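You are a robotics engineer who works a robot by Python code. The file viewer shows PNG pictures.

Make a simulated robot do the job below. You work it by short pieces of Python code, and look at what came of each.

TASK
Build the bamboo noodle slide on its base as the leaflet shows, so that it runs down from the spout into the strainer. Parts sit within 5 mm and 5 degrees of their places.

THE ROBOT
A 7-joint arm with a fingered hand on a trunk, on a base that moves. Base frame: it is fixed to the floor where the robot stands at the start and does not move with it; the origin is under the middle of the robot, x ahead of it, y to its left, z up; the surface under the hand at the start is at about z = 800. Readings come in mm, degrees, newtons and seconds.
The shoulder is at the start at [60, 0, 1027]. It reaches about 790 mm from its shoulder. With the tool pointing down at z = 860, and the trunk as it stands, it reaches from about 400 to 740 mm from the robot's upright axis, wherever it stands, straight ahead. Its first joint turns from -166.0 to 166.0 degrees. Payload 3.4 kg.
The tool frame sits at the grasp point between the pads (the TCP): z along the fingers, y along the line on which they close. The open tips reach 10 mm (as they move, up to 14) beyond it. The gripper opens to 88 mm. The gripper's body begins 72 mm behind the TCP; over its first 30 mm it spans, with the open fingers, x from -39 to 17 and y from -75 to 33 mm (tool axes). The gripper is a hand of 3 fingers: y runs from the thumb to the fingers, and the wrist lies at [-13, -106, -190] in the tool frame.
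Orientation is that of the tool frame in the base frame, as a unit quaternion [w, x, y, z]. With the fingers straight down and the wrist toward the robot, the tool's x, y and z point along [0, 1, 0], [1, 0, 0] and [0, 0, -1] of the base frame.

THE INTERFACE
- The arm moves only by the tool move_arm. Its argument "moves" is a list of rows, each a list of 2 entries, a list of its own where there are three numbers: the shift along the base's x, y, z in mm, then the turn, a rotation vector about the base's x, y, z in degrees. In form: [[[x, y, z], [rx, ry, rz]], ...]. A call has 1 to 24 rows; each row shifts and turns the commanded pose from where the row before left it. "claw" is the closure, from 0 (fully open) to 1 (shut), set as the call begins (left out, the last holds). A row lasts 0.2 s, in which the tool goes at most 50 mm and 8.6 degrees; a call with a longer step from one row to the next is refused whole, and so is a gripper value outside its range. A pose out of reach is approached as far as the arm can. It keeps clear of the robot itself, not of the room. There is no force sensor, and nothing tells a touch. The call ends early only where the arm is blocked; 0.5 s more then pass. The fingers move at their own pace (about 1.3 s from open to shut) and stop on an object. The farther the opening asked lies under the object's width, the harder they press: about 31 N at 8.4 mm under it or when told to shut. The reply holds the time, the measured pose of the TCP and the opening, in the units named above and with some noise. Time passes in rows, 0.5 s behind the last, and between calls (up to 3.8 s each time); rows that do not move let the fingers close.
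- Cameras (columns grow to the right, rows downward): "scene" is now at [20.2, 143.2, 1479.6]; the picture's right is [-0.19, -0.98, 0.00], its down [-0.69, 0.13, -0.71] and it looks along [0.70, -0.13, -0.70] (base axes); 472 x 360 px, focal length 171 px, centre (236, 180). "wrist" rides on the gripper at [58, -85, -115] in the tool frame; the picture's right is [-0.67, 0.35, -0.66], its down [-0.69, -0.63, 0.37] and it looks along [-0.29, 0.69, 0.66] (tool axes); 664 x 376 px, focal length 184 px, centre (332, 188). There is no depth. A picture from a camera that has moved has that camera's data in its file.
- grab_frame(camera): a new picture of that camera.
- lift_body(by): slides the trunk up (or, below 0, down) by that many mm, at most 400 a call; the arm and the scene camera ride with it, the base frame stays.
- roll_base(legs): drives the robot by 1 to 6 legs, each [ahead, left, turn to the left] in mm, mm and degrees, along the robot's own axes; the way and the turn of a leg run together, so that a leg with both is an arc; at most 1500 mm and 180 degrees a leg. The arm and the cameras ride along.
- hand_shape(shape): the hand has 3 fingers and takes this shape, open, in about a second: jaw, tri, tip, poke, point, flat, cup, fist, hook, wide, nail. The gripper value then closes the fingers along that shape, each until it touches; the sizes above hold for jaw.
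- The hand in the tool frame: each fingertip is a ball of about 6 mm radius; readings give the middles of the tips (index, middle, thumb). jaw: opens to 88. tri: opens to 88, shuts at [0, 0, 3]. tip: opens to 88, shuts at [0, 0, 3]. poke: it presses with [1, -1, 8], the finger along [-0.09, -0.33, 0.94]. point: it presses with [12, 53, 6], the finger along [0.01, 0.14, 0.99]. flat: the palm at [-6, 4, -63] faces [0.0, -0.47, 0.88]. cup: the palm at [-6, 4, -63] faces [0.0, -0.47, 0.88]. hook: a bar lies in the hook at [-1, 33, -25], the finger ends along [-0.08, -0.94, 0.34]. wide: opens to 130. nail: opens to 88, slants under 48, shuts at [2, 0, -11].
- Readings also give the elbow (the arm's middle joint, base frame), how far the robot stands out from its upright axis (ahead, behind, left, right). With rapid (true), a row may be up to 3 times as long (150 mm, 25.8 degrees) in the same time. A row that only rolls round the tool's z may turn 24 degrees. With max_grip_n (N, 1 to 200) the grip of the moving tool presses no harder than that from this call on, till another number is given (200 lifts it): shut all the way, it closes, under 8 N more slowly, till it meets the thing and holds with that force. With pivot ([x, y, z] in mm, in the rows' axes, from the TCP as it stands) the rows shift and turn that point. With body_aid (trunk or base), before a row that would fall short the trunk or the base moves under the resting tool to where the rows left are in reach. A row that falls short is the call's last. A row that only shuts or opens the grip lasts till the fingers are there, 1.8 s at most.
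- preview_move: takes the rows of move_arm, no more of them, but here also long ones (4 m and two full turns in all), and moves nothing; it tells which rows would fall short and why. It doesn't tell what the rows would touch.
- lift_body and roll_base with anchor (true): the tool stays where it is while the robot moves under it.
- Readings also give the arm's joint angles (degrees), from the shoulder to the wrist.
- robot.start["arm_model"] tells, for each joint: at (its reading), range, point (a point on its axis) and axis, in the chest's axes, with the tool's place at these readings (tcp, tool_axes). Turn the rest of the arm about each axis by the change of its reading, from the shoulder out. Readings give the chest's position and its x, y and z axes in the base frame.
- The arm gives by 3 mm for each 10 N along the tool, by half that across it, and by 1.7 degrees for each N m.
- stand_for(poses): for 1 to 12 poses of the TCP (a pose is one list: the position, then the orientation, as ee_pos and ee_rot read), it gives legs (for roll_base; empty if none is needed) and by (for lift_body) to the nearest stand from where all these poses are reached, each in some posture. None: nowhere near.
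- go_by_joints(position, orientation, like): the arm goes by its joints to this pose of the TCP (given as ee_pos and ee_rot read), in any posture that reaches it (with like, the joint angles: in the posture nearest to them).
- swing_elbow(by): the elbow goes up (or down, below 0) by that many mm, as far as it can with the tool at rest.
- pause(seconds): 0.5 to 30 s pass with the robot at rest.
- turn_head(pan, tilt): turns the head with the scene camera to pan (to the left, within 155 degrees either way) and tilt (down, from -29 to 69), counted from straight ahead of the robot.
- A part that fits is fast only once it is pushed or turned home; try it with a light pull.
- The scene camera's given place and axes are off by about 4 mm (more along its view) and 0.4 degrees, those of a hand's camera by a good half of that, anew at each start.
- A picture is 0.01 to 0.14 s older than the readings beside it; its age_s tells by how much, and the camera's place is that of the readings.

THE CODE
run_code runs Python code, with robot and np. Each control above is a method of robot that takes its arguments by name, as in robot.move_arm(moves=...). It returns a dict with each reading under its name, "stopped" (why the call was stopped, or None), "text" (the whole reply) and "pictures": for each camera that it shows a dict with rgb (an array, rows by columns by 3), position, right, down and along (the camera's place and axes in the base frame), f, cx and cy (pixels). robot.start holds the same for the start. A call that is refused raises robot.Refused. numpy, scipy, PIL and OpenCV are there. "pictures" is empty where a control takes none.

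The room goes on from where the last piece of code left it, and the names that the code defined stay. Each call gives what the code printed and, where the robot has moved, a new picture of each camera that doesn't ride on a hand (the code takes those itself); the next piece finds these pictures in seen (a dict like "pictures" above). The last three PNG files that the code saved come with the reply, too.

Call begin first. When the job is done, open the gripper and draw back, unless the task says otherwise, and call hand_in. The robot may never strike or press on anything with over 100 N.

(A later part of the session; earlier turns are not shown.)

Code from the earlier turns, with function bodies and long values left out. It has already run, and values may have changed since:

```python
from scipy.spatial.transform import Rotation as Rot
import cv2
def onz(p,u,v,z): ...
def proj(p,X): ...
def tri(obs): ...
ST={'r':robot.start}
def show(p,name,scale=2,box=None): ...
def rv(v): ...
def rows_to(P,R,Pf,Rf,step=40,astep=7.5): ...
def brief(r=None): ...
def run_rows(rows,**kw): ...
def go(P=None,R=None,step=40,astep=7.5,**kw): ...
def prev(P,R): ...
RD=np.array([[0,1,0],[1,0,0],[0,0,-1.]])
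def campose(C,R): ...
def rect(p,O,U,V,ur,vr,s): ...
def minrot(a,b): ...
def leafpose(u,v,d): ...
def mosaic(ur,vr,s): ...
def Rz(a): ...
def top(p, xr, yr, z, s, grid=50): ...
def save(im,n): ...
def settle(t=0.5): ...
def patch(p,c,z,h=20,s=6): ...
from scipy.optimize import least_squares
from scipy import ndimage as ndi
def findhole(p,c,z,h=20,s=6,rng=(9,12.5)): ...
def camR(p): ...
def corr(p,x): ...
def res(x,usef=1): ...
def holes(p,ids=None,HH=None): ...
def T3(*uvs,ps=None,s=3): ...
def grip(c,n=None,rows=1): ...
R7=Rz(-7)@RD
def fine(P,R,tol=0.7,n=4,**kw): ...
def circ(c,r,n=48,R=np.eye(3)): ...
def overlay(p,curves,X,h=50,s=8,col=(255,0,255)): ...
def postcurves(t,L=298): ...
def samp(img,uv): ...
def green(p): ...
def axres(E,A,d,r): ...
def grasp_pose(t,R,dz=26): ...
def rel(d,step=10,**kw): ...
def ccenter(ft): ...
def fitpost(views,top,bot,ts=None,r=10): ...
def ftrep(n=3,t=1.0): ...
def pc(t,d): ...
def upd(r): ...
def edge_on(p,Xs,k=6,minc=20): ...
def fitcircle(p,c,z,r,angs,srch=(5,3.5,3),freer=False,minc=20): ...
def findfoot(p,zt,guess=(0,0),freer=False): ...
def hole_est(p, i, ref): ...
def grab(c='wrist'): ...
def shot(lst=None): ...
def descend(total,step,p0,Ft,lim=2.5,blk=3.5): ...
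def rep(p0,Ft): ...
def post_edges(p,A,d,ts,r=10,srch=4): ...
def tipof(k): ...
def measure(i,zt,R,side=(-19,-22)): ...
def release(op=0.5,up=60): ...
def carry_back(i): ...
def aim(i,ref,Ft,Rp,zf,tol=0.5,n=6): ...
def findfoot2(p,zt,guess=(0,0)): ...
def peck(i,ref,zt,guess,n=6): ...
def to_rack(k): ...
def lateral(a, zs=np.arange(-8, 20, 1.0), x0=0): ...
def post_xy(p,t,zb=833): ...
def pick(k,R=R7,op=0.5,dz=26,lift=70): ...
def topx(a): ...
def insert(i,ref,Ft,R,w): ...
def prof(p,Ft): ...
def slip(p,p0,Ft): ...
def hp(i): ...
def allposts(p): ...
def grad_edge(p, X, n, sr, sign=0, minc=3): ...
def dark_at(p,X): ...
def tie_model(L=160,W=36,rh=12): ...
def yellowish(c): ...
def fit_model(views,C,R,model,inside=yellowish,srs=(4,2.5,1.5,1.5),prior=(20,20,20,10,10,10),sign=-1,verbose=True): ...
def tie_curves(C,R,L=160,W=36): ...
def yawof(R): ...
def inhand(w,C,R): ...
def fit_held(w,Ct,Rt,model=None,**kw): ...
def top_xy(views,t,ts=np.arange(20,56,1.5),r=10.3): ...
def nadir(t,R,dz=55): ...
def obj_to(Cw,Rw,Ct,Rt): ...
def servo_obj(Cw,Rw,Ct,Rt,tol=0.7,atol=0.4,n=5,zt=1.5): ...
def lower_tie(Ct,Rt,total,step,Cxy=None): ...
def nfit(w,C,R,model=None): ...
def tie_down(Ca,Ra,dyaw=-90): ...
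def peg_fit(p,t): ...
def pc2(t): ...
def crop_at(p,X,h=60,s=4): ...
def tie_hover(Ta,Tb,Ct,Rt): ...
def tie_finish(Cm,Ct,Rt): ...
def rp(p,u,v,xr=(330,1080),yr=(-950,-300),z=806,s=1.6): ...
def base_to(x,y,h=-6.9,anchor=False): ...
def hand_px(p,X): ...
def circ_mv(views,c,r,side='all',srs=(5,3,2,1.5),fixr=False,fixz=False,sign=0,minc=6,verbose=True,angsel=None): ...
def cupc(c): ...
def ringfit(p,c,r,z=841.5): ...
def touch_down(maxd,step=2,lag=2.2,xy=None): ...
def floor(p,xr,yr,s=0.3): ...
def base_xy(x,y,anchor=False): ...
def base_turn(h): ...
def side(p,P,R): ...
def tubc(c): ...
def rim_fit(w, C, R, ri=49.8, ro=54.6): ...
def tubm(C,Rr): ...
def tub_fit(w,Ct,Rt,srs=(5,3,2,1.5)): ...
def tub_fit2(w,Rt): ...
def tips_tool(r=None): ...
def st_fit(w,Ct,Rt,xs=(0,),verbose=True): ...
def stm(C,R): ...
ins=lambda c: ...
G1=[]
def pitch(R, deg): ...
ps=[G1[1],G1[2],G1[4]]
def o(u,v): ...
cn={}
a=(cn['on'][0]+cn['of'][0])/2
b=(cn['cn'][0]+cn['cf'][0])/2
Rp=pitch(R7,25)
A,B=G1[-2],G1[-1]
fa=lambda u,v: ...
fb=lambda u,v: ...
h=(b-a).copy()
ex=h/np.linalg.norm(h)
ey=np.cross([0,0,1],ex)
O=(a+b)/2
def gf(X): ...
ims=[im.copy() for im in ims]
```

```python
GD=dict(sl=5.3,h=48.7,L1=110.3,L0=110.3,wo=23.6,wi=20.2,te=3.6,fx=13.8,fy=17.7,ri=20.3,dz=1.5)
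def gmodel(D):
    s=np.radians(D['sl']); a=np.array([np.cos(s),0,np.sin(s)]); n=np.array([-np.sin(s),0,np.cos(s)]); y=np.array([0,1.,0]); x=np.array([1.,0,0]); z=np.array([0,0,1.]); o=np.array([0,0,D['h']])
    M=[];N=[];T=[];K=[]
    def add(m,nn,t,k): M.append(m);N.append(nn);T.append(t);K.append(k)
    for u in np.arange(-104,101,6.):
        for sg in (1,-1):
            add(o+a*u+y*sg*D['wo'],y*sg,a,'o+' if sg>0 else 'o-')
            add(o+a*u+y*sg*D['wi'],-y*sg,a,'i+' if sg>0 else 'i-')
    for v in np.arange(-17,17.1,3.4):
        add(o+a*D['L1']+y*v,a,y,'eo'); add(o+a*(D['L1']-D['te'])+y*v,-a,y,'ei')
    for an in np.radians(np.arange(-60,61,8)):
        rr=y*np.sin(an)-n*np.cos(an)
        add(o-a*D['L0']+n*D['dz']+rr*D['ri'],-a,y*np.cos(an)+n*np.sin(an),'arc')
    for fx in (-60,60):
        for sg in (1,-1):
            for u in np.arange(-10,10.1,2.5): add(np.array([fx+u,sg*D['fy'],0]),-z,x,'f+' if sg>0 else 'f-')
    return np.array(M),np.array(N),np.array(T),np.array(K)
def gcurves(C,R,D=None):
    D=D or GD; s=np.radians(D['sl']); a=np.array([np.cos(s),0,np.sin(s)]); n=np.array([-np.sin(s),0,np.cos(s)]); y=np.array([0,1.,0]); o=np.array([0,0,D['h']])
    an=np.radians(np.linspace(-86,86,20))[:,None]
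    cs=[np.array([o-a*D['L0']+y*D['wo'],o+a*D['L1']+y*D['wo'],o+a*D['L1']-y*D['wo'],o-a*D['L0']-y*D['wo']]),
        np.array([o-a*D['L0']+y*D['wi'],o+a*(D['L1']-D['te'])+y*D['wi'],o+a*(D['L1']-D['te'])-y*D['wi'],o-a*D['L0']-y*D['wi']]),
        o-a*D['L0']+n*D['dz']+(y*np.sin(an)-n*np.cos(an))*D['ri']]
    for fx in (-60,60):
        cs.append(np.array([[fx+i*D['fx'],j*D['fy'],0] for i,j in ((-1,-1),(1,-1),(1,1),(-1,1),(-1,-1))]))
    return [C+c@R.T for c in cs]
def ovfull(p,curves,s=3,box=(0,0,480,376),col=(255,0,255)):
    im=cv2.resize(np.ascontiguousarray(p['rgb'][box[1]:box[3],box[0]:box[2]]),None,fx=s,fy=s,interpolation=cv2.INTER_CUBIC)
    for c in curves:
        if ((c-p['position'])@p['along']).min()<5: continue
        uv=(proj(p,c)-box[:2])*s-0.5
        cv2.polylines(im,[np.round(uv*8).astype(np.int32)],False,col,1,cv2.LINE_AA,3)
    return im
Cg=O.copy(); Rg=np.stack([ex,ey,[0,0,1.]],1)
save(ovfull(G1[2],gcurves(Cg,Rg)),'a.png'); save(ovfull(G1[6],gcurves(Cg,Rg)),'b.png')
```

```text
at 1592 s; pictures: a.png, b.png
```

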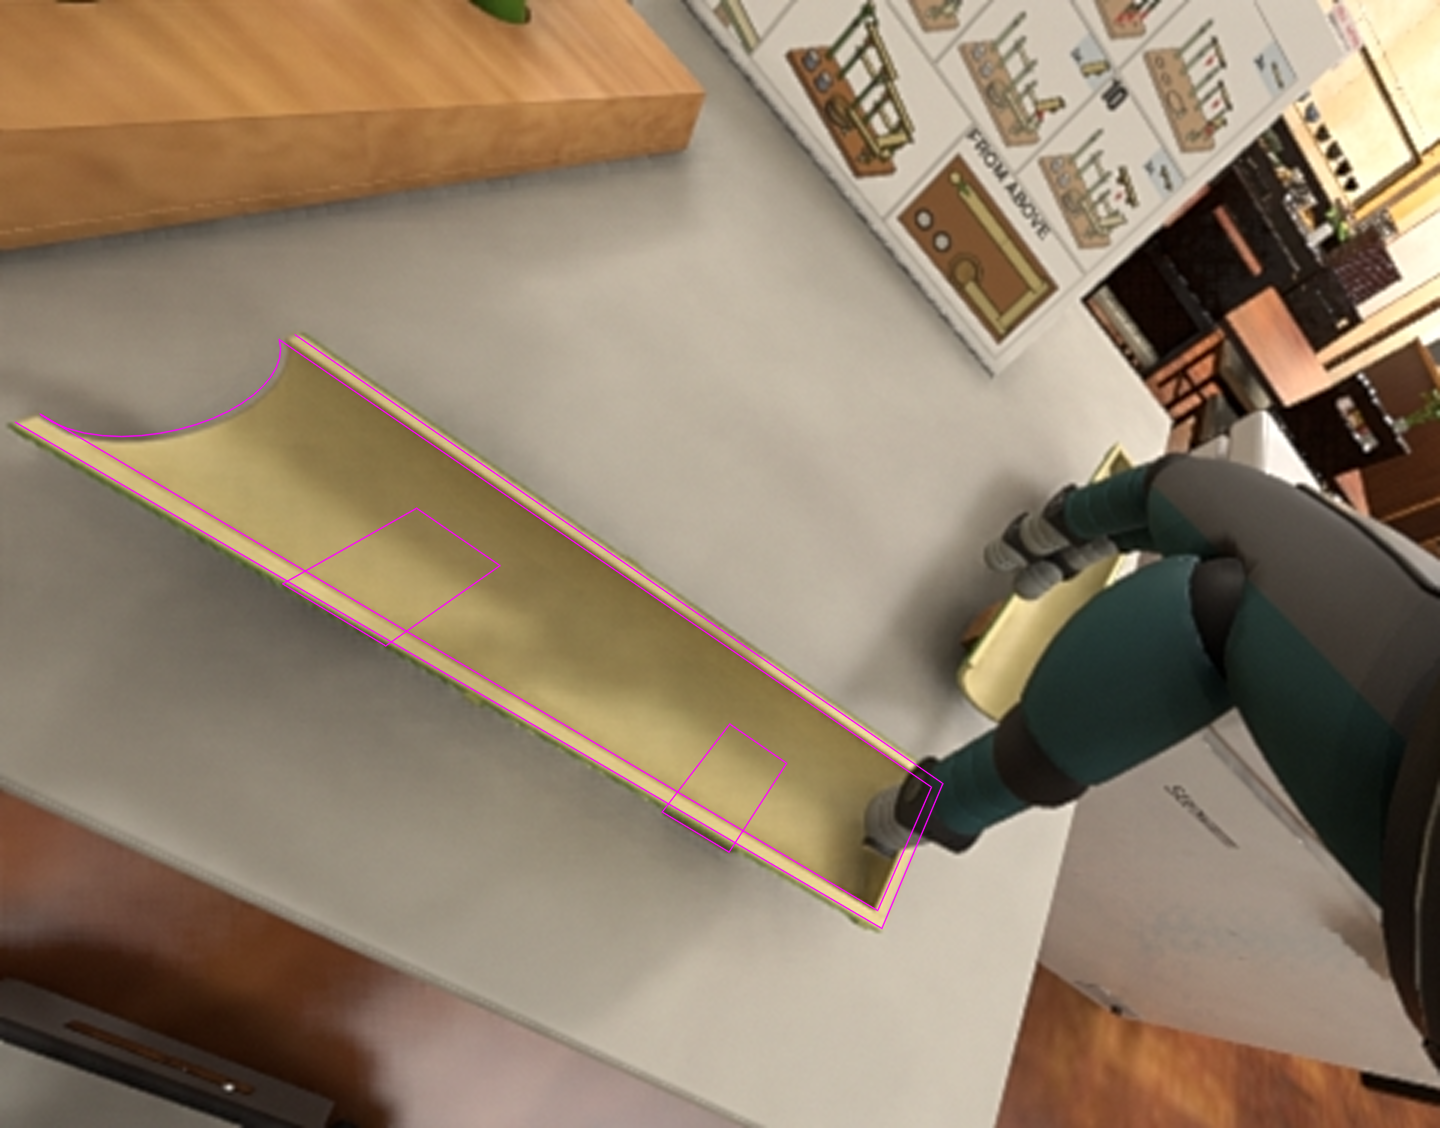

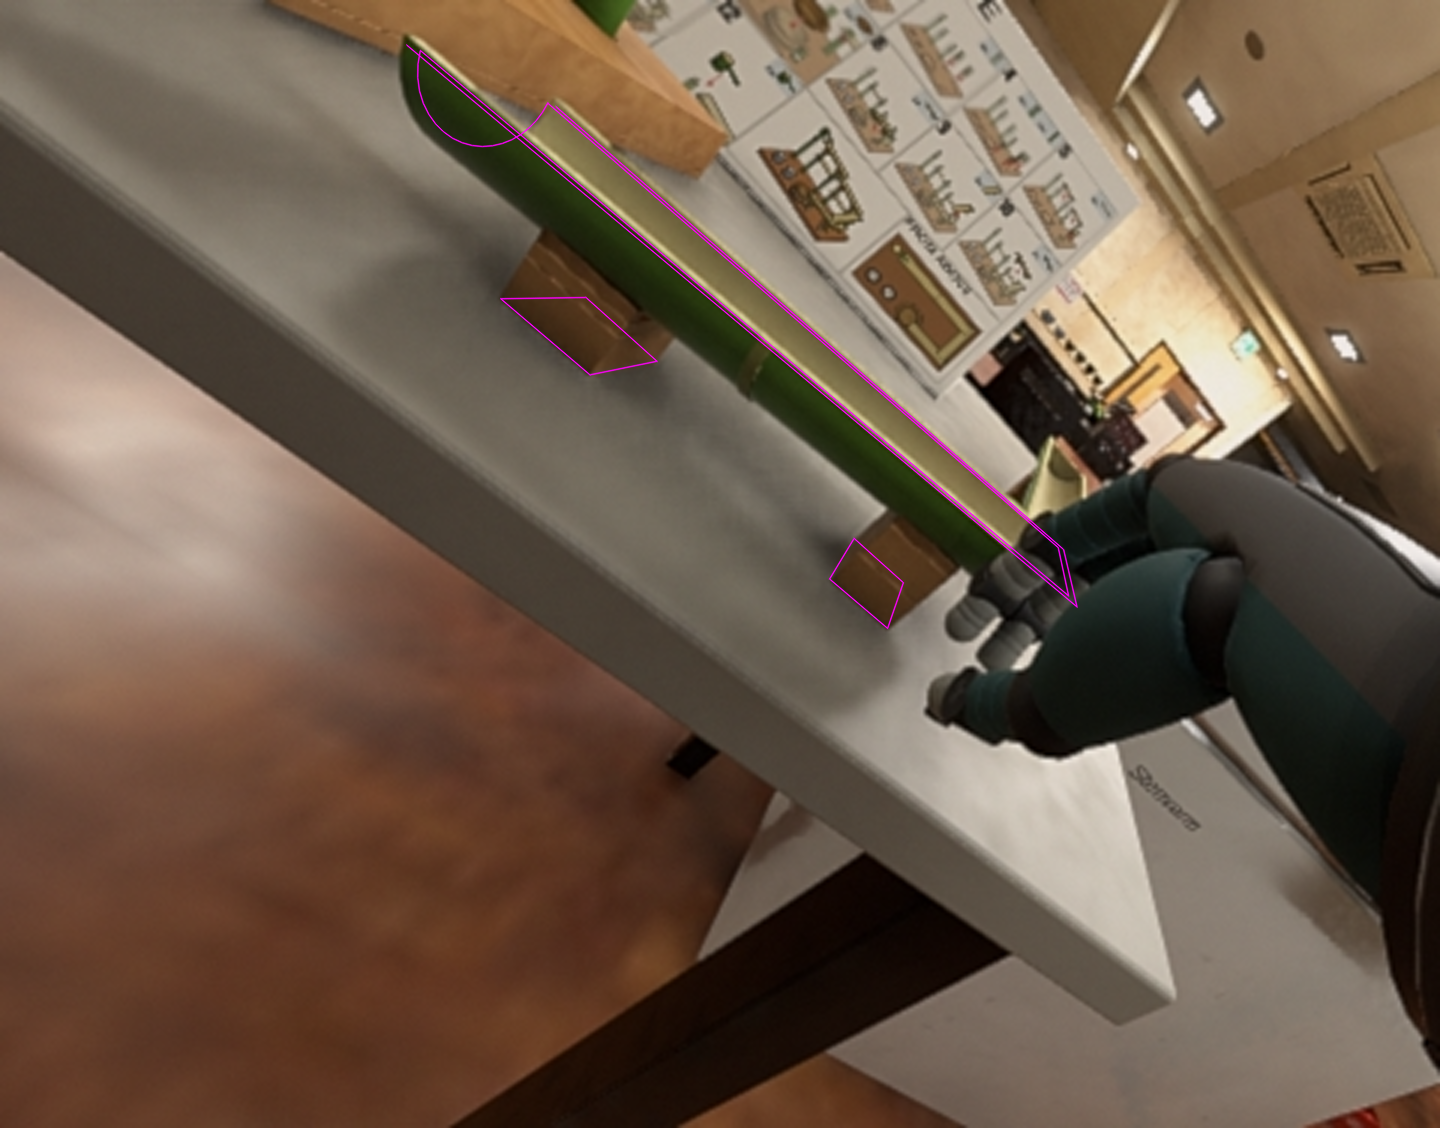

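```python
pale=lambda c:(c[...,0]>105)&(c[...,2]<0.78*c[...,0])&(c[...,1]>0.82*c[...,0])&(c[...,1]<1.06*c[...,0])
olive=lambda c:(c[...,0]>60)&(c[...,2]<0.72*c[...,0])&(c[...,1]>0.8*c[...,0])&(c[...,1]<1.08*c[...,0])
brown=lambda c:(c[...,0]>35)&(c[...,0]<165)&(c[...,1]<0.78*c[...,0])&(c[...,2]<0.58*c[...,0])
def handc(c): return (c.sum(-1)<110)|((c[...,1]>c[...,0]+4)&(c[...,2]>c[...,0]+2))
def col_at(p,uv):
    a=p['rgb'].astype(float); return np.stack([samp(a[...,i],uv) for i in range(3)],-1)
def gobs(p,C,R,D,sr):
    M,N,T,K=gmodel(D); X=C+M@R.T; uv=proj(p,X); t=proj(p,X+T@R.T)-uv; t/=np.linalg.norm(t,axis=1)[:,None]
    n=np.stack([-t[:,1],t[:,0]],1); n*=np.sign((n*(proj(p,X+0.3*N@R.T)-uv)).sum(1))[:,None]
    ss=np.arange(-sr-1,sr+1.01,0.2); U=uv[:,None]+ss[None,:,None]*n[:,None]
    ok=(U.min((1,2))>3)&(U[...,0].max(1)<661)&(U[...,1].max(1)<373)&((X-p['position'])@p['along']>20)
    col=ndi.gaussian_filter1d(col_at(p,U),1.5,axis=1,mode='nearest'); g=np.gradient(col,axis=1)*5
    cam=R.T@(p['position']-C); near='+' if cam[1]>0 else '-'
    dark=-g[...,:2].sum(2)/np.sqrt(2); anyg=np.linalg.norm(g,axis=2)
    gy=-(g[...,0]+g[...,1]-2*g[...,2])/2   # yellowness falling outward
    m=np.where(np.isin(K,['o+','o-','i+','i-','ei'])[:,None],dark,anyg)
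    k=np.argmax(m[:,5:-5],1)+5; mm=m[np.arange(len(k)),k]; ok&=(k>5)&(k<len(ss)-6)&(mm>9)
    E=uv+n*ss[k][:,None]; ci=col_at(p,E-1.2*n); co=col_at(p,E+2.2*n); cj=col_at(p,E-2*n)
    isr=np.isin(K,['o+','o-','i+','i-','ei','eo']); ok&=np.where(isr,pale(ci),True)
    ok&=np.where(np.isin(K,['i+','i-','ei']),olive(co),True)
    ok&=np.where(K=='arc',olive(cj)&~pale(co)&~handc(co)&(cam[0]>-100),True)
    ok&=np.where(K=='eo',~handc(co),True)
    ok&=np.where(np.isin(K,['o+','o-']),(K=='o'+near)&(abs(cam[1])>15)&(co[:,1]>co[:,2]+6)&(col_at(p,E+1.0*n)[:,1]>col_at(p,E+1.0*n)[:,2]+15),True)
    yr=M[:,1]+(cam[1]-M[:,1])*(D['h']+M[:,0]*0.093)/max(cam[2],1)
    ok&=np.where(np.isin(K,['f+','f-']),(K=='f'+near)&(np.abs(yr)>28)&brown(cj)&~handc(co),True)
    el=np.degrees(np.arctan2(cam[2]-D['h'],abs(cam[1])))
    if el<35: ok&=~np.isin(K,['i+','i-','arc','ei','eo'])
    return np.where(ok)[0],E[ok],n[ok]
WK=dict(eo=1.5,ei=1.5,arc=1.5)
def gfit(views,C,R,D=None,srs=(6,3,2,1.5),prior=(30,30,30,15,15,15),verbose=True):
    D=D or GD; M,N,T,K=gmodel(D); C=np.array(C,float); C0=C.copy(); R0=R.copy(); W=np.array([WK.get(k,1) for k in K]); prior=np.array(prior,float)
    for sr in srs:
        obs=[gobs(p,C,R,D,sr) for p in views]
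        def f(x):
            Rn=R@rv(x[3:]); Cn=C+R@x[:3]
            return np.r_[np.concatenate([((proj(p,Cn+M[i]@Rn.T)-E)*n).sum(1)*W[i] for p,(i,E,n) in zip(views,obs) if len(i)]),R0.T@(Cn-C0)/prior[:3],np.degrees(Rot.from_matrix(R0.T@Rn).as_rotvec())/prior[3:]]
        so=least_squares(f,np.zeros(6),loss='soft_l1',f_scale=0.3); C=C+R@so.x[:3]; R=R@rv(so.x[3:])
    cnt={}
    for i,E,n in obs:
        for k in K[i]: cnt[str(k)]=cnt.get(str(k),0)+1
    gfit.n=sum(cnt.values()); gfit.med=np.median(np.abs(so.fun[:-6])); gfit.good=(np.abs(so.fun[:-6])<0.4).sum()
    if verbose: print('gut',C,'ypr',np.round(Rot.from_matrix(R).as_euler('ZYX',degrees=True),2).tolist(),cnt,'med %.2f'%gfit.med)
    return C,R
Cg,Rg=gfit(G1,Cg,Rg)
keys=['sl','h','L1','L0','wo','wi','te','ri','dz']
for it in range(3):
    fits=[gfit([p],Cg,Rg,prior=(0.3,0.3,0.3,0.1,0.1,0.1),srs=(3,2),verbose=False) for p in G1]
    obs=[gobs(p,c,r,GD,2) for p,(c,r) in zip(G1,fits)]
    def f(x):
        D=dict(GD); 
        for k,v in zip(keys,x): D[k]=GD[k]+v
        M=gmodel(D)[0]; g=x[len(keys):len(keys)+3]; out=[]
        Rn=Rg@rv([0,0,g[2]]); Cn=Cg+np.r_[g[:2],0]
        for j,(p,(i,E,n)) in enumerate(zip(G1,obs)):
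            e=x[len(keys)+3+6*j:len(keys)+9+6*j]
            X=Cn+M[i]@Rn.T; X=p['position']+(X-p['position'])@rv(e[3:]).T+e[:3]
            out+= [((proj(p,X)-E)*n).sum(1),e[:3]/0.6*0.8,e[3:]/0.2*0.8]
        return np.r_[np.concatenate(out),x[:len(keys)]*0.1,(D['L1']-D['L0'])*10]
    Cg[2]=802; Rg=Rz(Rot.from_matrix(Rg).as_euler('ZYX',degrees=True)[0])
    so=least_squares(f,np.zeros(len(keys)+3+6*len(G1)),loss='soft_l1',f_scale=0.5)
    for k,v in zip(keys,so.x): GD[k]+=float(v)
    g=so.x[len(keys):len(keys)+3]; Rg=Rg@rv([0,0,g[2]]); Cg=Cg+np.r_[g[:2],0]
print({k:round(v,2) for k,v in GD.items()},Cg,np.median(np.abs(so.fun)))
for p in G1: gfit([p],Cg,Rg)
```

```text
gut [ 479.  -487.8  801.7] ypr [-95.09, -0.41, 1.17] {'i+': 86, 'o-': 215, 'i-': 187, 'eo': 38, 'ei': 32, 'arc': 55, 'f-': 46} med 0.47
{'sl': 4.89, 'h': 50.09, 'L1': 109.65, 'L0': 109.65, 'wo': 24.17, 'wi': 20.98, 'te': 4.14, 'fx': 13.8, 'fy': 17.7, 'ri': 19.67, 'dz': -1.43} [ 478.3 -487.7  802. ] 0.06263839547745811
gut [ 477.3 -486.8  801.9] ypr [-95.15, 0.28, -0.32] {'i+': 31, 'o-': 35, 'i-': 32, 'ei': 4, 'arc': 14, 'f-': 9} med 0.12
gut [ 477.9 -487.8  802.1] ypr [-95.16, 0.03, -0.32] {'i+': 28, 'o-': 35, 'i-': 35, 'eo': 2, 'ei': 10, 'arc': 15} med 0.10
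gut [ 479.  -488.5  800.9] ypr [-95.16, -0.07, 0.03] {'i+': 34, 'o-': 35, 'i-': 34, 'eo': 6, 'ei': 4, 'arc': 12} med 0.10
gut [ 477.7 -487.2  802.8] ypr [-95.17, 0.2, -0.71] {'i+': 30, 'o-': 21, 'i-': 21, 'eo': 11, 'ei': 4} med 0.10
gut [ 478.6 -488.2  802.1] ypr [-95.07, 0.05, -0.0] {'i+': 35, 'i-': 33, 'o-': 32, 'eo': 11, 'ei': 10, 'arc': 14} med 0.10
gut [ 476.1 -487.4  802.5] ypr [-95.27, -0.23, -0.06] {'i+': 33, 'o-': 31, 'i-': 29, 'arc': 13, 'f-': 18} med 0.11
gut [ 478.3 -487.8  801.9] ypr [-95.38, 0.05, 0.03] {'o-': 31, 'f-': 18} med 0.09
gut [ 477.7 -487.6  801.6] ypr [-95.14, 0.18, -0.06] {'o-': 26, 'f-': 18} med 0.09
at 1592 s; pictures: none, as the robot has not moved
```

```python
CgR1,RgR1=Cg.copy(),Rg.copy()
print(hp(8),hp(9))
go([500,-500,1010],R7,step=30,claw=0.6)
go([590,-320,1010],R7,step=30)
t8=np.array([509.5,-255.6,899.]); t9=np.array([524.5,-137,899.])
p8=nadir(t8,R7,78); a8=peg_fit(p8,t8)
go([595,-260,1000],R7,step=30)
p9=nadir(t9,R7,70); a9=peg_fit(p9,t9)
print(a8,a9,np.linalg.norm(a9-a8),np.degrees(np.arctan2(*(a8-a9)[1::-1])))
brief()
save(np.hstack([overlay(p8,[circ(a8-[0,0,5],6),circ(a8-[0,0,15],10.5)],a8,30,10),overlay(p9,[circ(a9-[0,0,5],6),circ(a9-[0,0,15],10.5)],a9,30,10)]),'b.png')
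```

```text
[ 509.3 -255.6] [ 524.5 -136.8]
peg [ 509.2 -256.3] r 5.76 36 sd 0.33 cam off [-0.5  3.1]
go err [-3.7  1.2  1.5] 0.3
peg [ 524.6 -138.2] r 5.43 36 sd 0.40 cam off [-1.8  4.6]
[ 509.2 -256.3  899. ] [ 524.6 -138.2  899. ] 119.11955830895421 -97.43161720807073
t 1600.5 pos [ 598.2 -203.4  970.5] q [0.002, 0.75, 0.661, -0.001] w 35.2 J [104.  -69.9  99.5  82.2  70.8  46.8  -3.7] elb [ 181.6 -183.1 1180.6] base [3.2, -392.8, -6.5] chestz 1095.6
at 1600 s; pictures: scene, b.png
```

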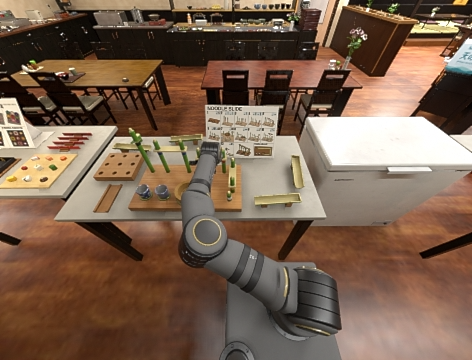

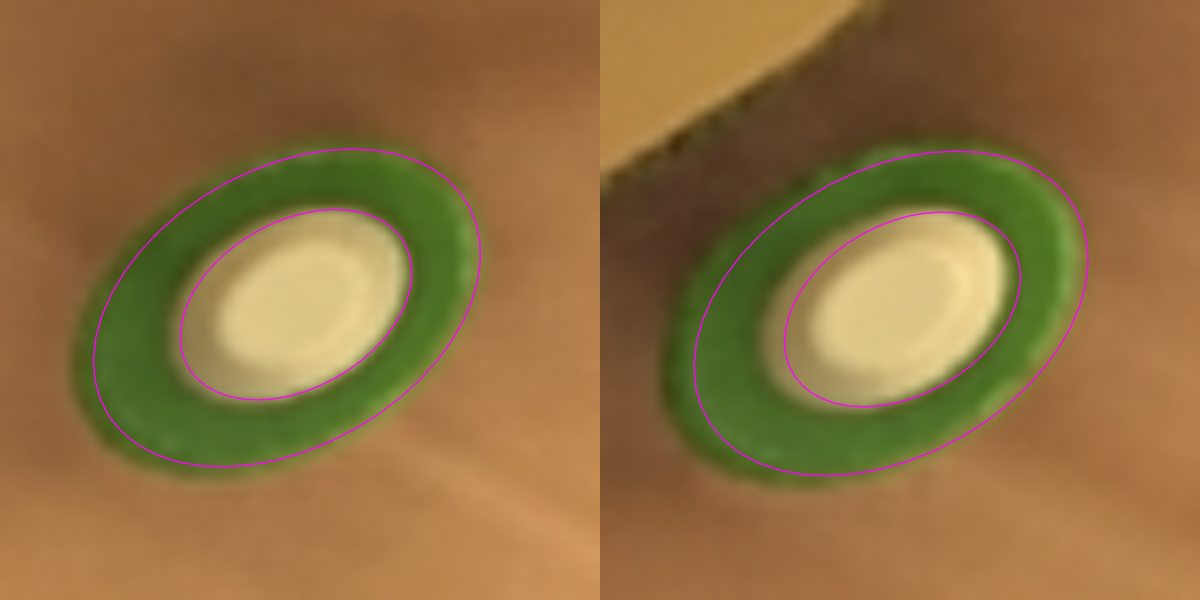

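```python
def peg_fit2(p,t,r0=6,verbose=True):
    a=p['rgb'].astype(float); g=(a[...,0]-0.82*a[...,1])/(a[...,1]+20); c=np.array(t[:2],float); z=t[2]-5
    for it in range(3):
        pts=[]
        for an in np.radians(np.arange(0,360,10)):
            u=np.array([np.cos(an),np.sin(an),0]); ss=np.arange(1,12,0.1); X=np.r_[c,z]+ss[:,None]*u
            v=samp(g,proj(p,X)); k=np.where(v<0.03)[0]
            if len(k) and k[0]>0: pts.append(X[k[0],:2])
        pts=np.array(pts); so=least_squares(lambda x:np.linalg.norm(pts-x[:2],axis=1)-x[2],np.r_[c,r0],loss='soft_l1',f_scale=0.3); c=so.x[:2]
    if verbose: print('peg',c,'r %.2f'%so.x[2],len(pts),'sd %.2f'%so.fun.std(),'cam off',p['position'][:2]-c)
    return np.r_[c,t[2]]
a8=peg_fit2(p8,a8); a9=peg_fit2(p9,a9)
print(a8,a9,np.linalg.norm(a9-a8),np.degrees(np.arctan2(*(a8-a9)[1::-1])))
save(np.hstack([overlay(p8,[circ(a8-[0,0,5],6),circ(a8-[0,0,15],10.5)],a8,30,10),overlay(p9,[circ(a9-[0,0,5],6),circ(a9-[0,0,15],10.5)],a9,30,10)]),'b.png')
go([590,-320,1010],R7,step=30); go([480,-490,980],R7,step=30,claw=0.2)
Rgr=Rz(-95.15+90)@RD; print(Rgr, yawof(R7) if 'yawof' in globals() else '')
G=CgR1+RgR1@np.array([5,0,50.5]); go(G+[0,0,45],Rgr,step=20); fine(G+[0,0,40],Rgr)
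w=shot(); Cg,Rg=gfit([w],CgR1,RgR1); save(ovfull(w,gcurves(Cg,Rg),2),'a.png'); brief()
```

```text
peg [ 509.1 -255.9] r 6.67 36 sd 0.15 cam off [-0.3  2.7]
peg [ 524.4 -137.2] r 6.71 36 sd 0.12 cam off [-1.5  3.7]
[ 509.1 -255.9  899. ] [ 524.4 -137.2  899. ] 119.62957452562199 -97.34027998388348
go err [5.3 0.5 0.8] 0.4
[[ 0.1  1.   0. ]
 [ 1.  -0.1  0. ]
 [ 0.   0.  -1. ]] 83.0
gut [ 478.5 -488.   802.1] ypr [-95.16, -0.14, -0.3] {'i+': 27, 'o-': 29, 'i-': 22, 'eo': 9, 'ei': 10, 'arc': 14, 'f-': 13} med 0.11
t 1609.2 pos [ 476.7 -491.3  892.2] q [0.001, 0.738, 0.674, -0.002] w 70.0 J [129.9 -46.1 113.  126.4 110.4  40.3 -94.2] elb [ 229.  -289.8 1268. ] base [3.2, -392.8, -6.5] chestz 1095.8
at 1609 s; pictures: scene, b.png, a.png
```

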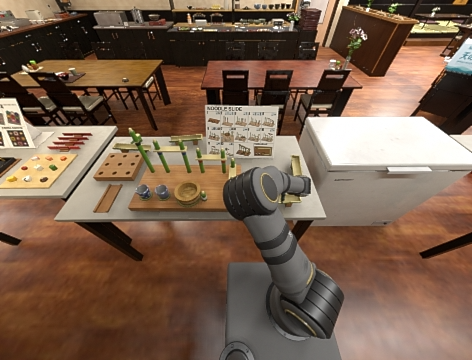

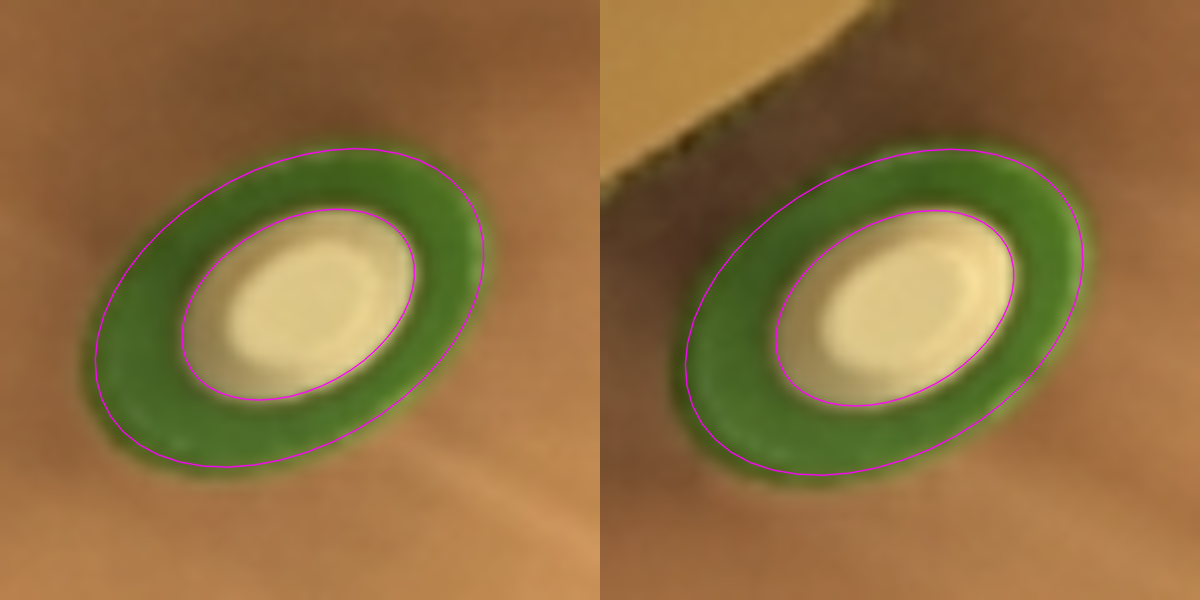

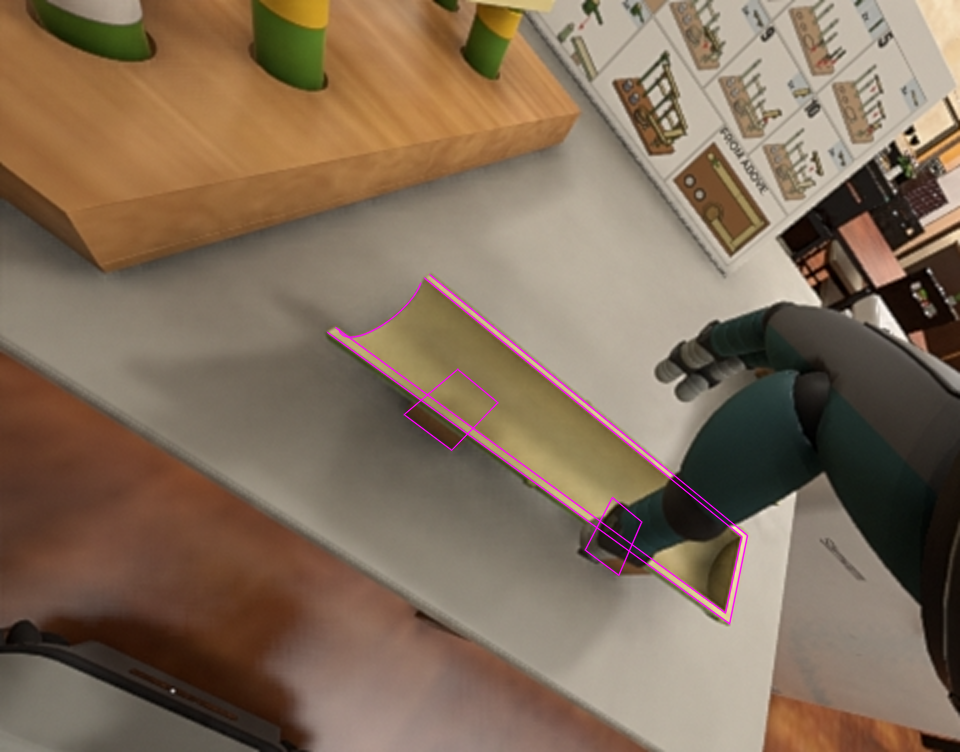

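```python
def gstate(w,Ct,Rt,verbose=True):
    best=None
    for dy in (0,-3,3):
        C,R=gfit([w],w['P']+w['R']@Ct,Rz(dy)@w['R']@Rt,verbose=False,srs=(7,4,2,1.5))
        if best is None or gfit.good>best[0]: best=(gfit.good,C,R,gfit.n,gfit.med)
        if dy==0 and gfit.good>95 and gfit.med<0.2: break
    g,C,R,n,med=best
    Ct=w['R'].T@(C-w['P']); Rt=w['R'].T@R
    if verbose: print('gut',C,'ypr',np.round(Rot.from_matrix(R).as_euler('ZYX',degrees=True),2).tolist(),'in tool',Ct,'n',g,n,'med %.2f'%med,'w',ST['r']['grip_width'])
    return C,R,Ct,Rt
G=Cg+Rg@np.array([7,0,0]); G[2]=848.3
go(G+[0,0,15],Rgr,step=10); fine(G+[0,0,15],Rgr); go(G,Rgr,step=5); print(fine(G,Rgr))
grip(0.36); r=grip(0.505,rows=2); print(r['grip_width'],r['fingertips'])
w=shot(); C,R,Ct,Rt=gstate(w,w['R'].T@(Cg-w['P']),w['R'].T@Rg)
rel([0,0,6],3); w=shot(); C,R,Ct,Rt=gstate(w,Ct,Rt)
rel([0,0,10],4); w=shot(); C,R,Ct,Rt=gstate(w,Ct,Rt)
upd(robot.pause(seconds=1)); w=shot(); C,R,Ct,Rt=gstate(w,Ct,Rt)
save(ovfull(w,gcurves(C,R),3),'a.png')
```

```text
[-0.5 -0.5  0.4]
42.7 [[7.5, 27.1, 3.0], [-7.7, 27.0, 3.3], [0.0, -28.6, 2.7]]
gut [ 478.6 -488.3  802.1] ypr [-95.05, -0.06, -0.67] in tool [ 6.  -1.3 46. ] n 108 123 med 0.11 w 43.7
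gut [ 477.8 -487.5  808.5] ypr [-95.14, 1.47, -0.5] in tool [ 7.4 -1.1 45.9] n 106 120 med 0.12 w 43.9
gut [ 478.8 -486.3  818.1] ypr [-95.26, 1.5, -0.54] in tool [ 7.5 -1.1 45.9] n 106 122 med 0.11 w 43.9
gut [ 478.8 -486.2  818. ] ypr [-95.27, 1.53, -0.53] in tool [ 7.6 -1.1 45.9] n 104 120 med 0.11 w 43.9
at 1623 s; pictures: scene, a.png
```

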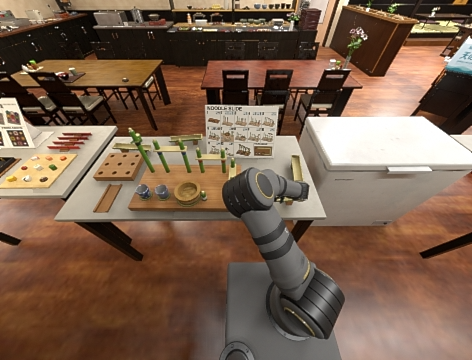

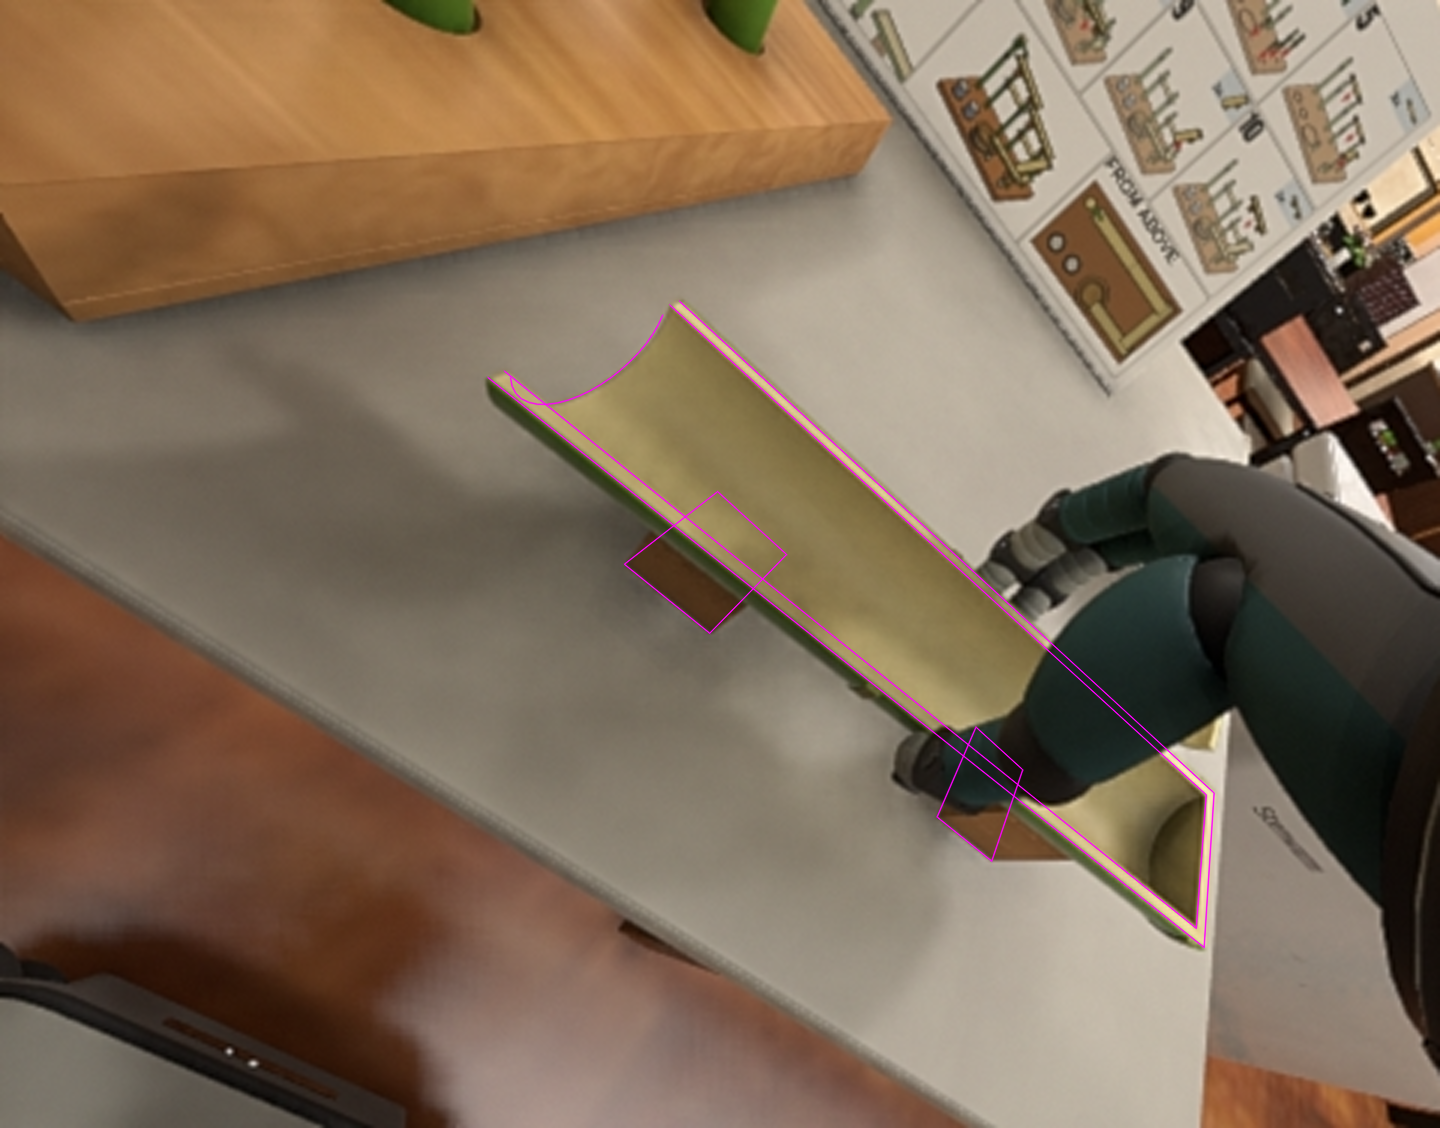

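```python
def gtarget(lo,hi,z):
    # lo: peg at the open end, hi: peg at the closed end
    return np.r_[(lo[:2]+hi[:2])/2,z], Rz(np.degrees(np.arctan2(*(hi-lo)[1::-1])))
def gservo(Cw,Rw,Ct,Rt,n=5,tol=0.7,zt=1.2):
    for it in range(n):
        w=shot(); C,R,Ct,Rt=gstate(w,Ct,Rt,False); e=Cw-C; ea=np.degrees(Rot.from_matrix(Rw@R.T).as_rotvec())
        print(' gservo',e,np.round(ea,2).tolist(),'tool',Ct,gfit.good)
        if np.linalg.norm(e[:2])<tol and abs(e[2])<zt and abs(ea[2])<0.4 and np.abs(ea).max()<0.7: break
        if it<n-1: upd(robot.move_arm(moves=[[(e*0.8).tolist(),(ea*0.8).tolist()]],pivot=(w['R']@Ct).tolist()))
    return w,C,R,Ct,Rt
def postc(t): return [circ(t-[0,0,5],6),circ(t-[0,0,15],10.5)]
Cw,Rw=gtarget(a9,a8,905)
P,Rr=obj_to(np.r_[C[:2],975],Rg,Ct,Rt); go(P,Rr,step=18)
P,Rr=obj_to(np.r_[Cw[:2],975],Rw,Ct,Rt); go(P,Rr,step=22)
w=shot(); C,R,Ct,Rt=gstate(w,Ct,Rt)
P,Rr=obj_to(np.r_[Cw[:2],915],Rw,Ct,Rt); go(P,Rr,step=12)
w,C,R,Ct,Rt=gservo(Cw,Rw,Ct,Rt)
brief()
save(ovfull(w,gcurves(C,R)+postc(a8)+postc(a9),3),'a.png')
```

```text
go err [-2.   1.1 -2.5] 0.3
gut [ 515.8 -192.9  973.7] ypr [-97.2, 0.62, -0.24] in tool [ 7.7 -1.  45.7] n 105 127 med 0.11 w 44.0
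 gservo [-0.1  0.8 -9.6] [-0.27, 0.19, -0.19] tool [ 7.8 -1.3 45.6] 106
 gservo [-2.  -1.1 -3.3] [0.16, 0.15, 0.43] tool [ 7.9 -1.2 45.6] 106
 gservo [-0.3 -0.   0.1] [-0.12, -0.09, -0.11] tool [ 7.9 -1.1 45.7] 108
t 1633.5 pos [ 515.  -203.1  949.9] q [0.018, 0.751, 0.66, -0.011] w 44.0 J [ 84.3 -69.2  95.8 105.3  73.8  41.7  -8.1] elb [  98.1 -160.2 1188.7] base [3.2, -392.8, -6.5] chestz 1096.6
at 1633 s; pictures: scene, a.png
```

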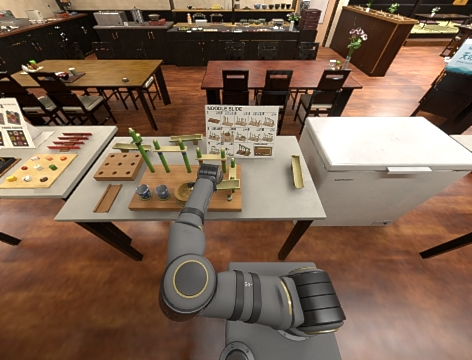

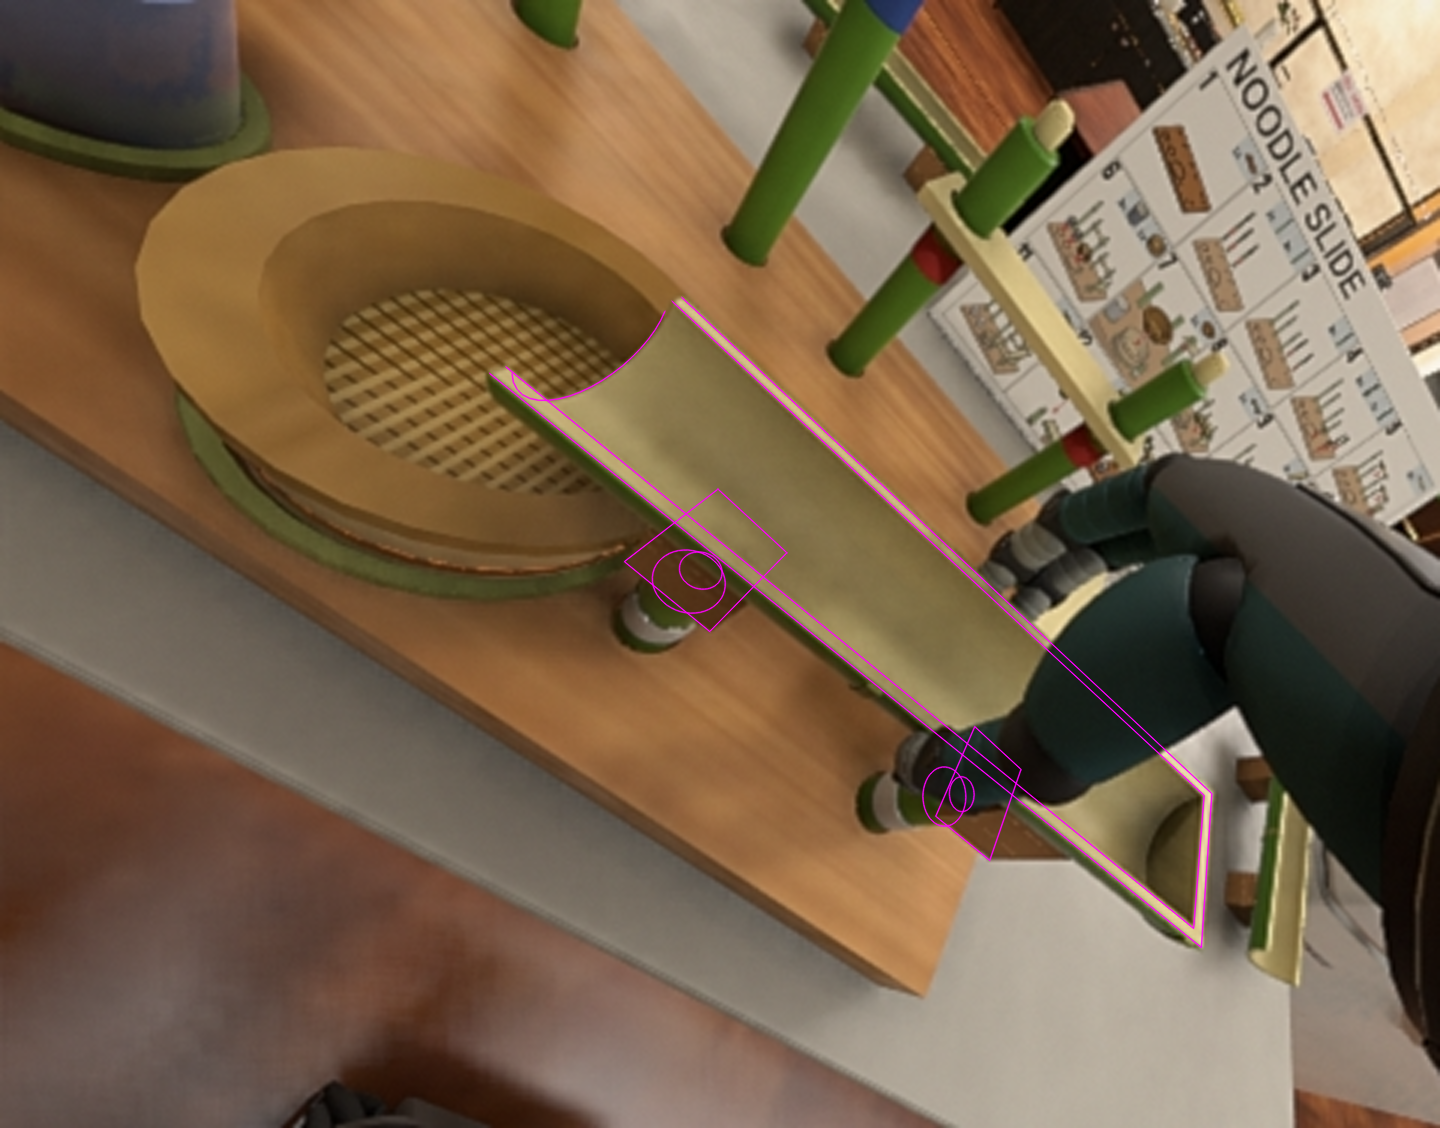

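```python
def gdown(Cw,Rw,Ct,Rt,zend,step=2.5,maxn=14):
    Ct0=Ct.copy(); Rt0=Rt.copy(); w=shot(); C,R,Ct,Rt=gstate(w,Ct,Rt,False); z0=C[2]; cmd=0
    for i in range(maxn):
        e=Cw-C; rel(np.r_[np.clip(0.5*e[:2],-1,1),-step],step); cmd+=step
        w=shot(); C,R,Ct,Rt=gstate(w,Ct,Rt,False); ea=Rot.from_matrix(Rw.T@R).as_euler('ZYX',degrees=True); da=np.degrees(Rot.from_matrix(Rt0.T@Rt).magnitude())
        lag=cmd-(z0-C[2])
        print('z %.1f'%C[2],'dxy',(C-Cw)[:2],'ypr',np.round(ea,1).tolist(),'slip',Ct-Ct0,'rot %.1f'%da,'lag %.1f'%lag,gfit.good)
        if lag>3 or da>2.5 or C[2]<zend: break
    return w,C,R,Ct,Rt
w,C,R,Ct,Rt=gdown(Cw,Rw,Ct,Rt,883)
save(ovfull(w,gcurves(C,R)+postc(a8)+postc(a9),3),'a.png')
```

```text
z 902.6 dxy [-0.4  0.5] ypr [0.0, 0.1, -0.1] slip [-0. -0. -0.] rot 0.1 lag 0.2 110
z 900.7 dxy [-1.9  0.2] ypr [0.1, 0.2, -0.2] slip [-0.1 -0.1 -0.1] rot 0.2 lag 0.8 111
z 897.9 dxy [0.8 0.4] ypr [0.1, 0.2, -0.3] slip [-0.1 -0.1 -0.1] rot 0.2 lag 0.5 108
z 896.3 dxy [1.1 0.1] ypr [0.1, 0.9, -0.3] slip [ 0.5 -0.2 -0.2] rot 0.9 lag 1.4 108
z 893.4 dxy [0.9 0.4] ypr [-0.1, 0.1, -0.1] slip [ 0.1 -0.   0. ] rot 0.1 lag 1.0 115
z 891.3 dxy [-0.5 -0.2] ypr [0.1, 0.2, -0.3] slip [ 0.1 -0.1 -0. ] rot 0.1 lag 1.4 106
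z 889.2 dxy [0.4 0.2] ypr [0.1, 0.2, -0.2] slip [-0.   0.   0.1] rot 0.2 lag 1.8 109
z 888.5 dxy [-0.3 -1.1] ypr [-0.0, -0.2, -0.0] slip [-0.1  0.3 -1.5] rot 0.2 lag 3.6 108
at 1644 s; pictures: scene, a.png
```

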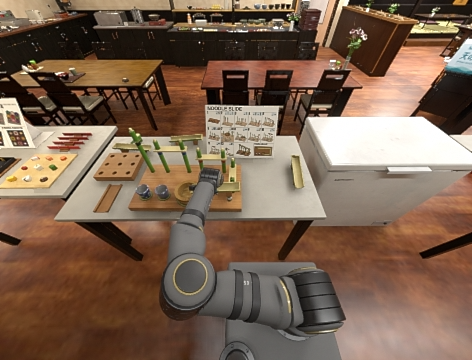

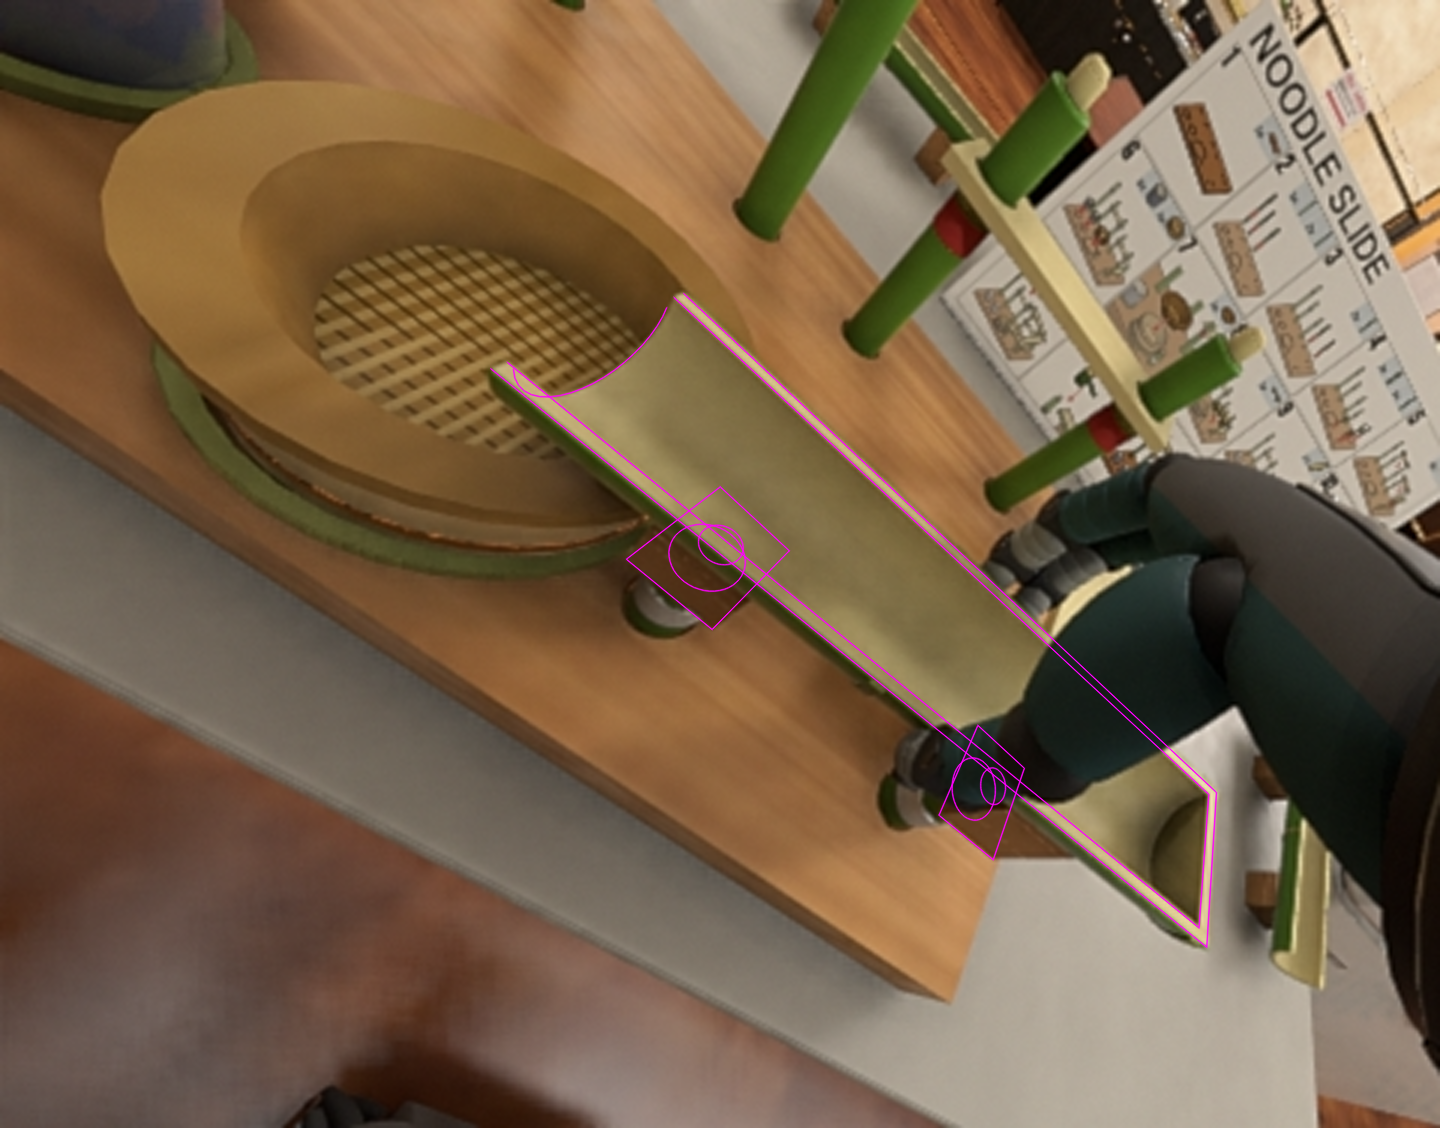

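```python
grip(0.4); grip(0.25)
rel([0,0,12],4); rel([0,0,35],12)
V=[]; w=shot(V); C1,R1_=gfit([w],C,R)
Rp=pitch(R7,30)
go([450,-230,985],R7,step=20,claw=0.9)
print(prev([440,-250,900],Rp))
go([440,-250,960],Rp,step=20)
go([440,-250,900],Rp,step=15); w=shot(V); brief()
C2,R2_=gfit([w],C1,R1_)
im=rect(w,np.r_[C1[:2],0]+R1_[:,1]*(-10),R1_[:,0]*[1,1,0],np.array([0,0,1.]),(-125,125),(825,960),5).copy()
for z in range(830,960,10): cv2.line(im,(0,(960-z)*5),(12,(960-z)*5),(255,0,255),1); cv2.putText(im,str(z),(14,(960-z)*5+4),0,0.4,(255,0,255),1)
save(im,'b.png'); show(w,'a.png',2)
```

```text
gut [ 515.9 -197.8  888.2] ypr [-97.29, -0.13, -0.13] {'i+': 27, 'o-': 29, 'i-': 25, 'eo': 6, 'ei': 10, 'arc': 15, 'f-': 17} med 0.10
would fall short: row 1 (row 1: joint 3, 7 at its end (1 is at the shoulder); short by 15.0 mm and 5.0 degrees; another posture of the arm reaches the last pose; with body_aid the robot looks for a place from which the rows are in reach)
fingertips at the last pose, as now bent (base frame): [[453.0, -243.0, 901.0], [451.0, -259.0, 901.0], [433.0, -248.0, 892.0]]
!! out of reach, approached as far as the arm can: row 3 (row 3: joint 3, 7 at its end (1 is at the shoulder); short by 16.0 mm and 0.0 degrees)
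go err [ 0.1  2.1 31.8] 0.2
t 1655.4 pos [ 440.1 -247.9  931.7] q [0.193, 0.724, 0.64, 0.172] w 6.9 J [  98.6  -24.5  145.9  142.1 -123.9   46.   173.3] elb [ 117.7 -276.7 1319.7] base [3.2, -392.8, -6.5] chestz 1095.5
gut [ 516.7 -198.4  887.1] ypr [-97.44, -0.12, 0.47] {'o-': 27, 'f-': 7} med 0.09
at 1655 s; pictures: scene, b.png, a.png
```

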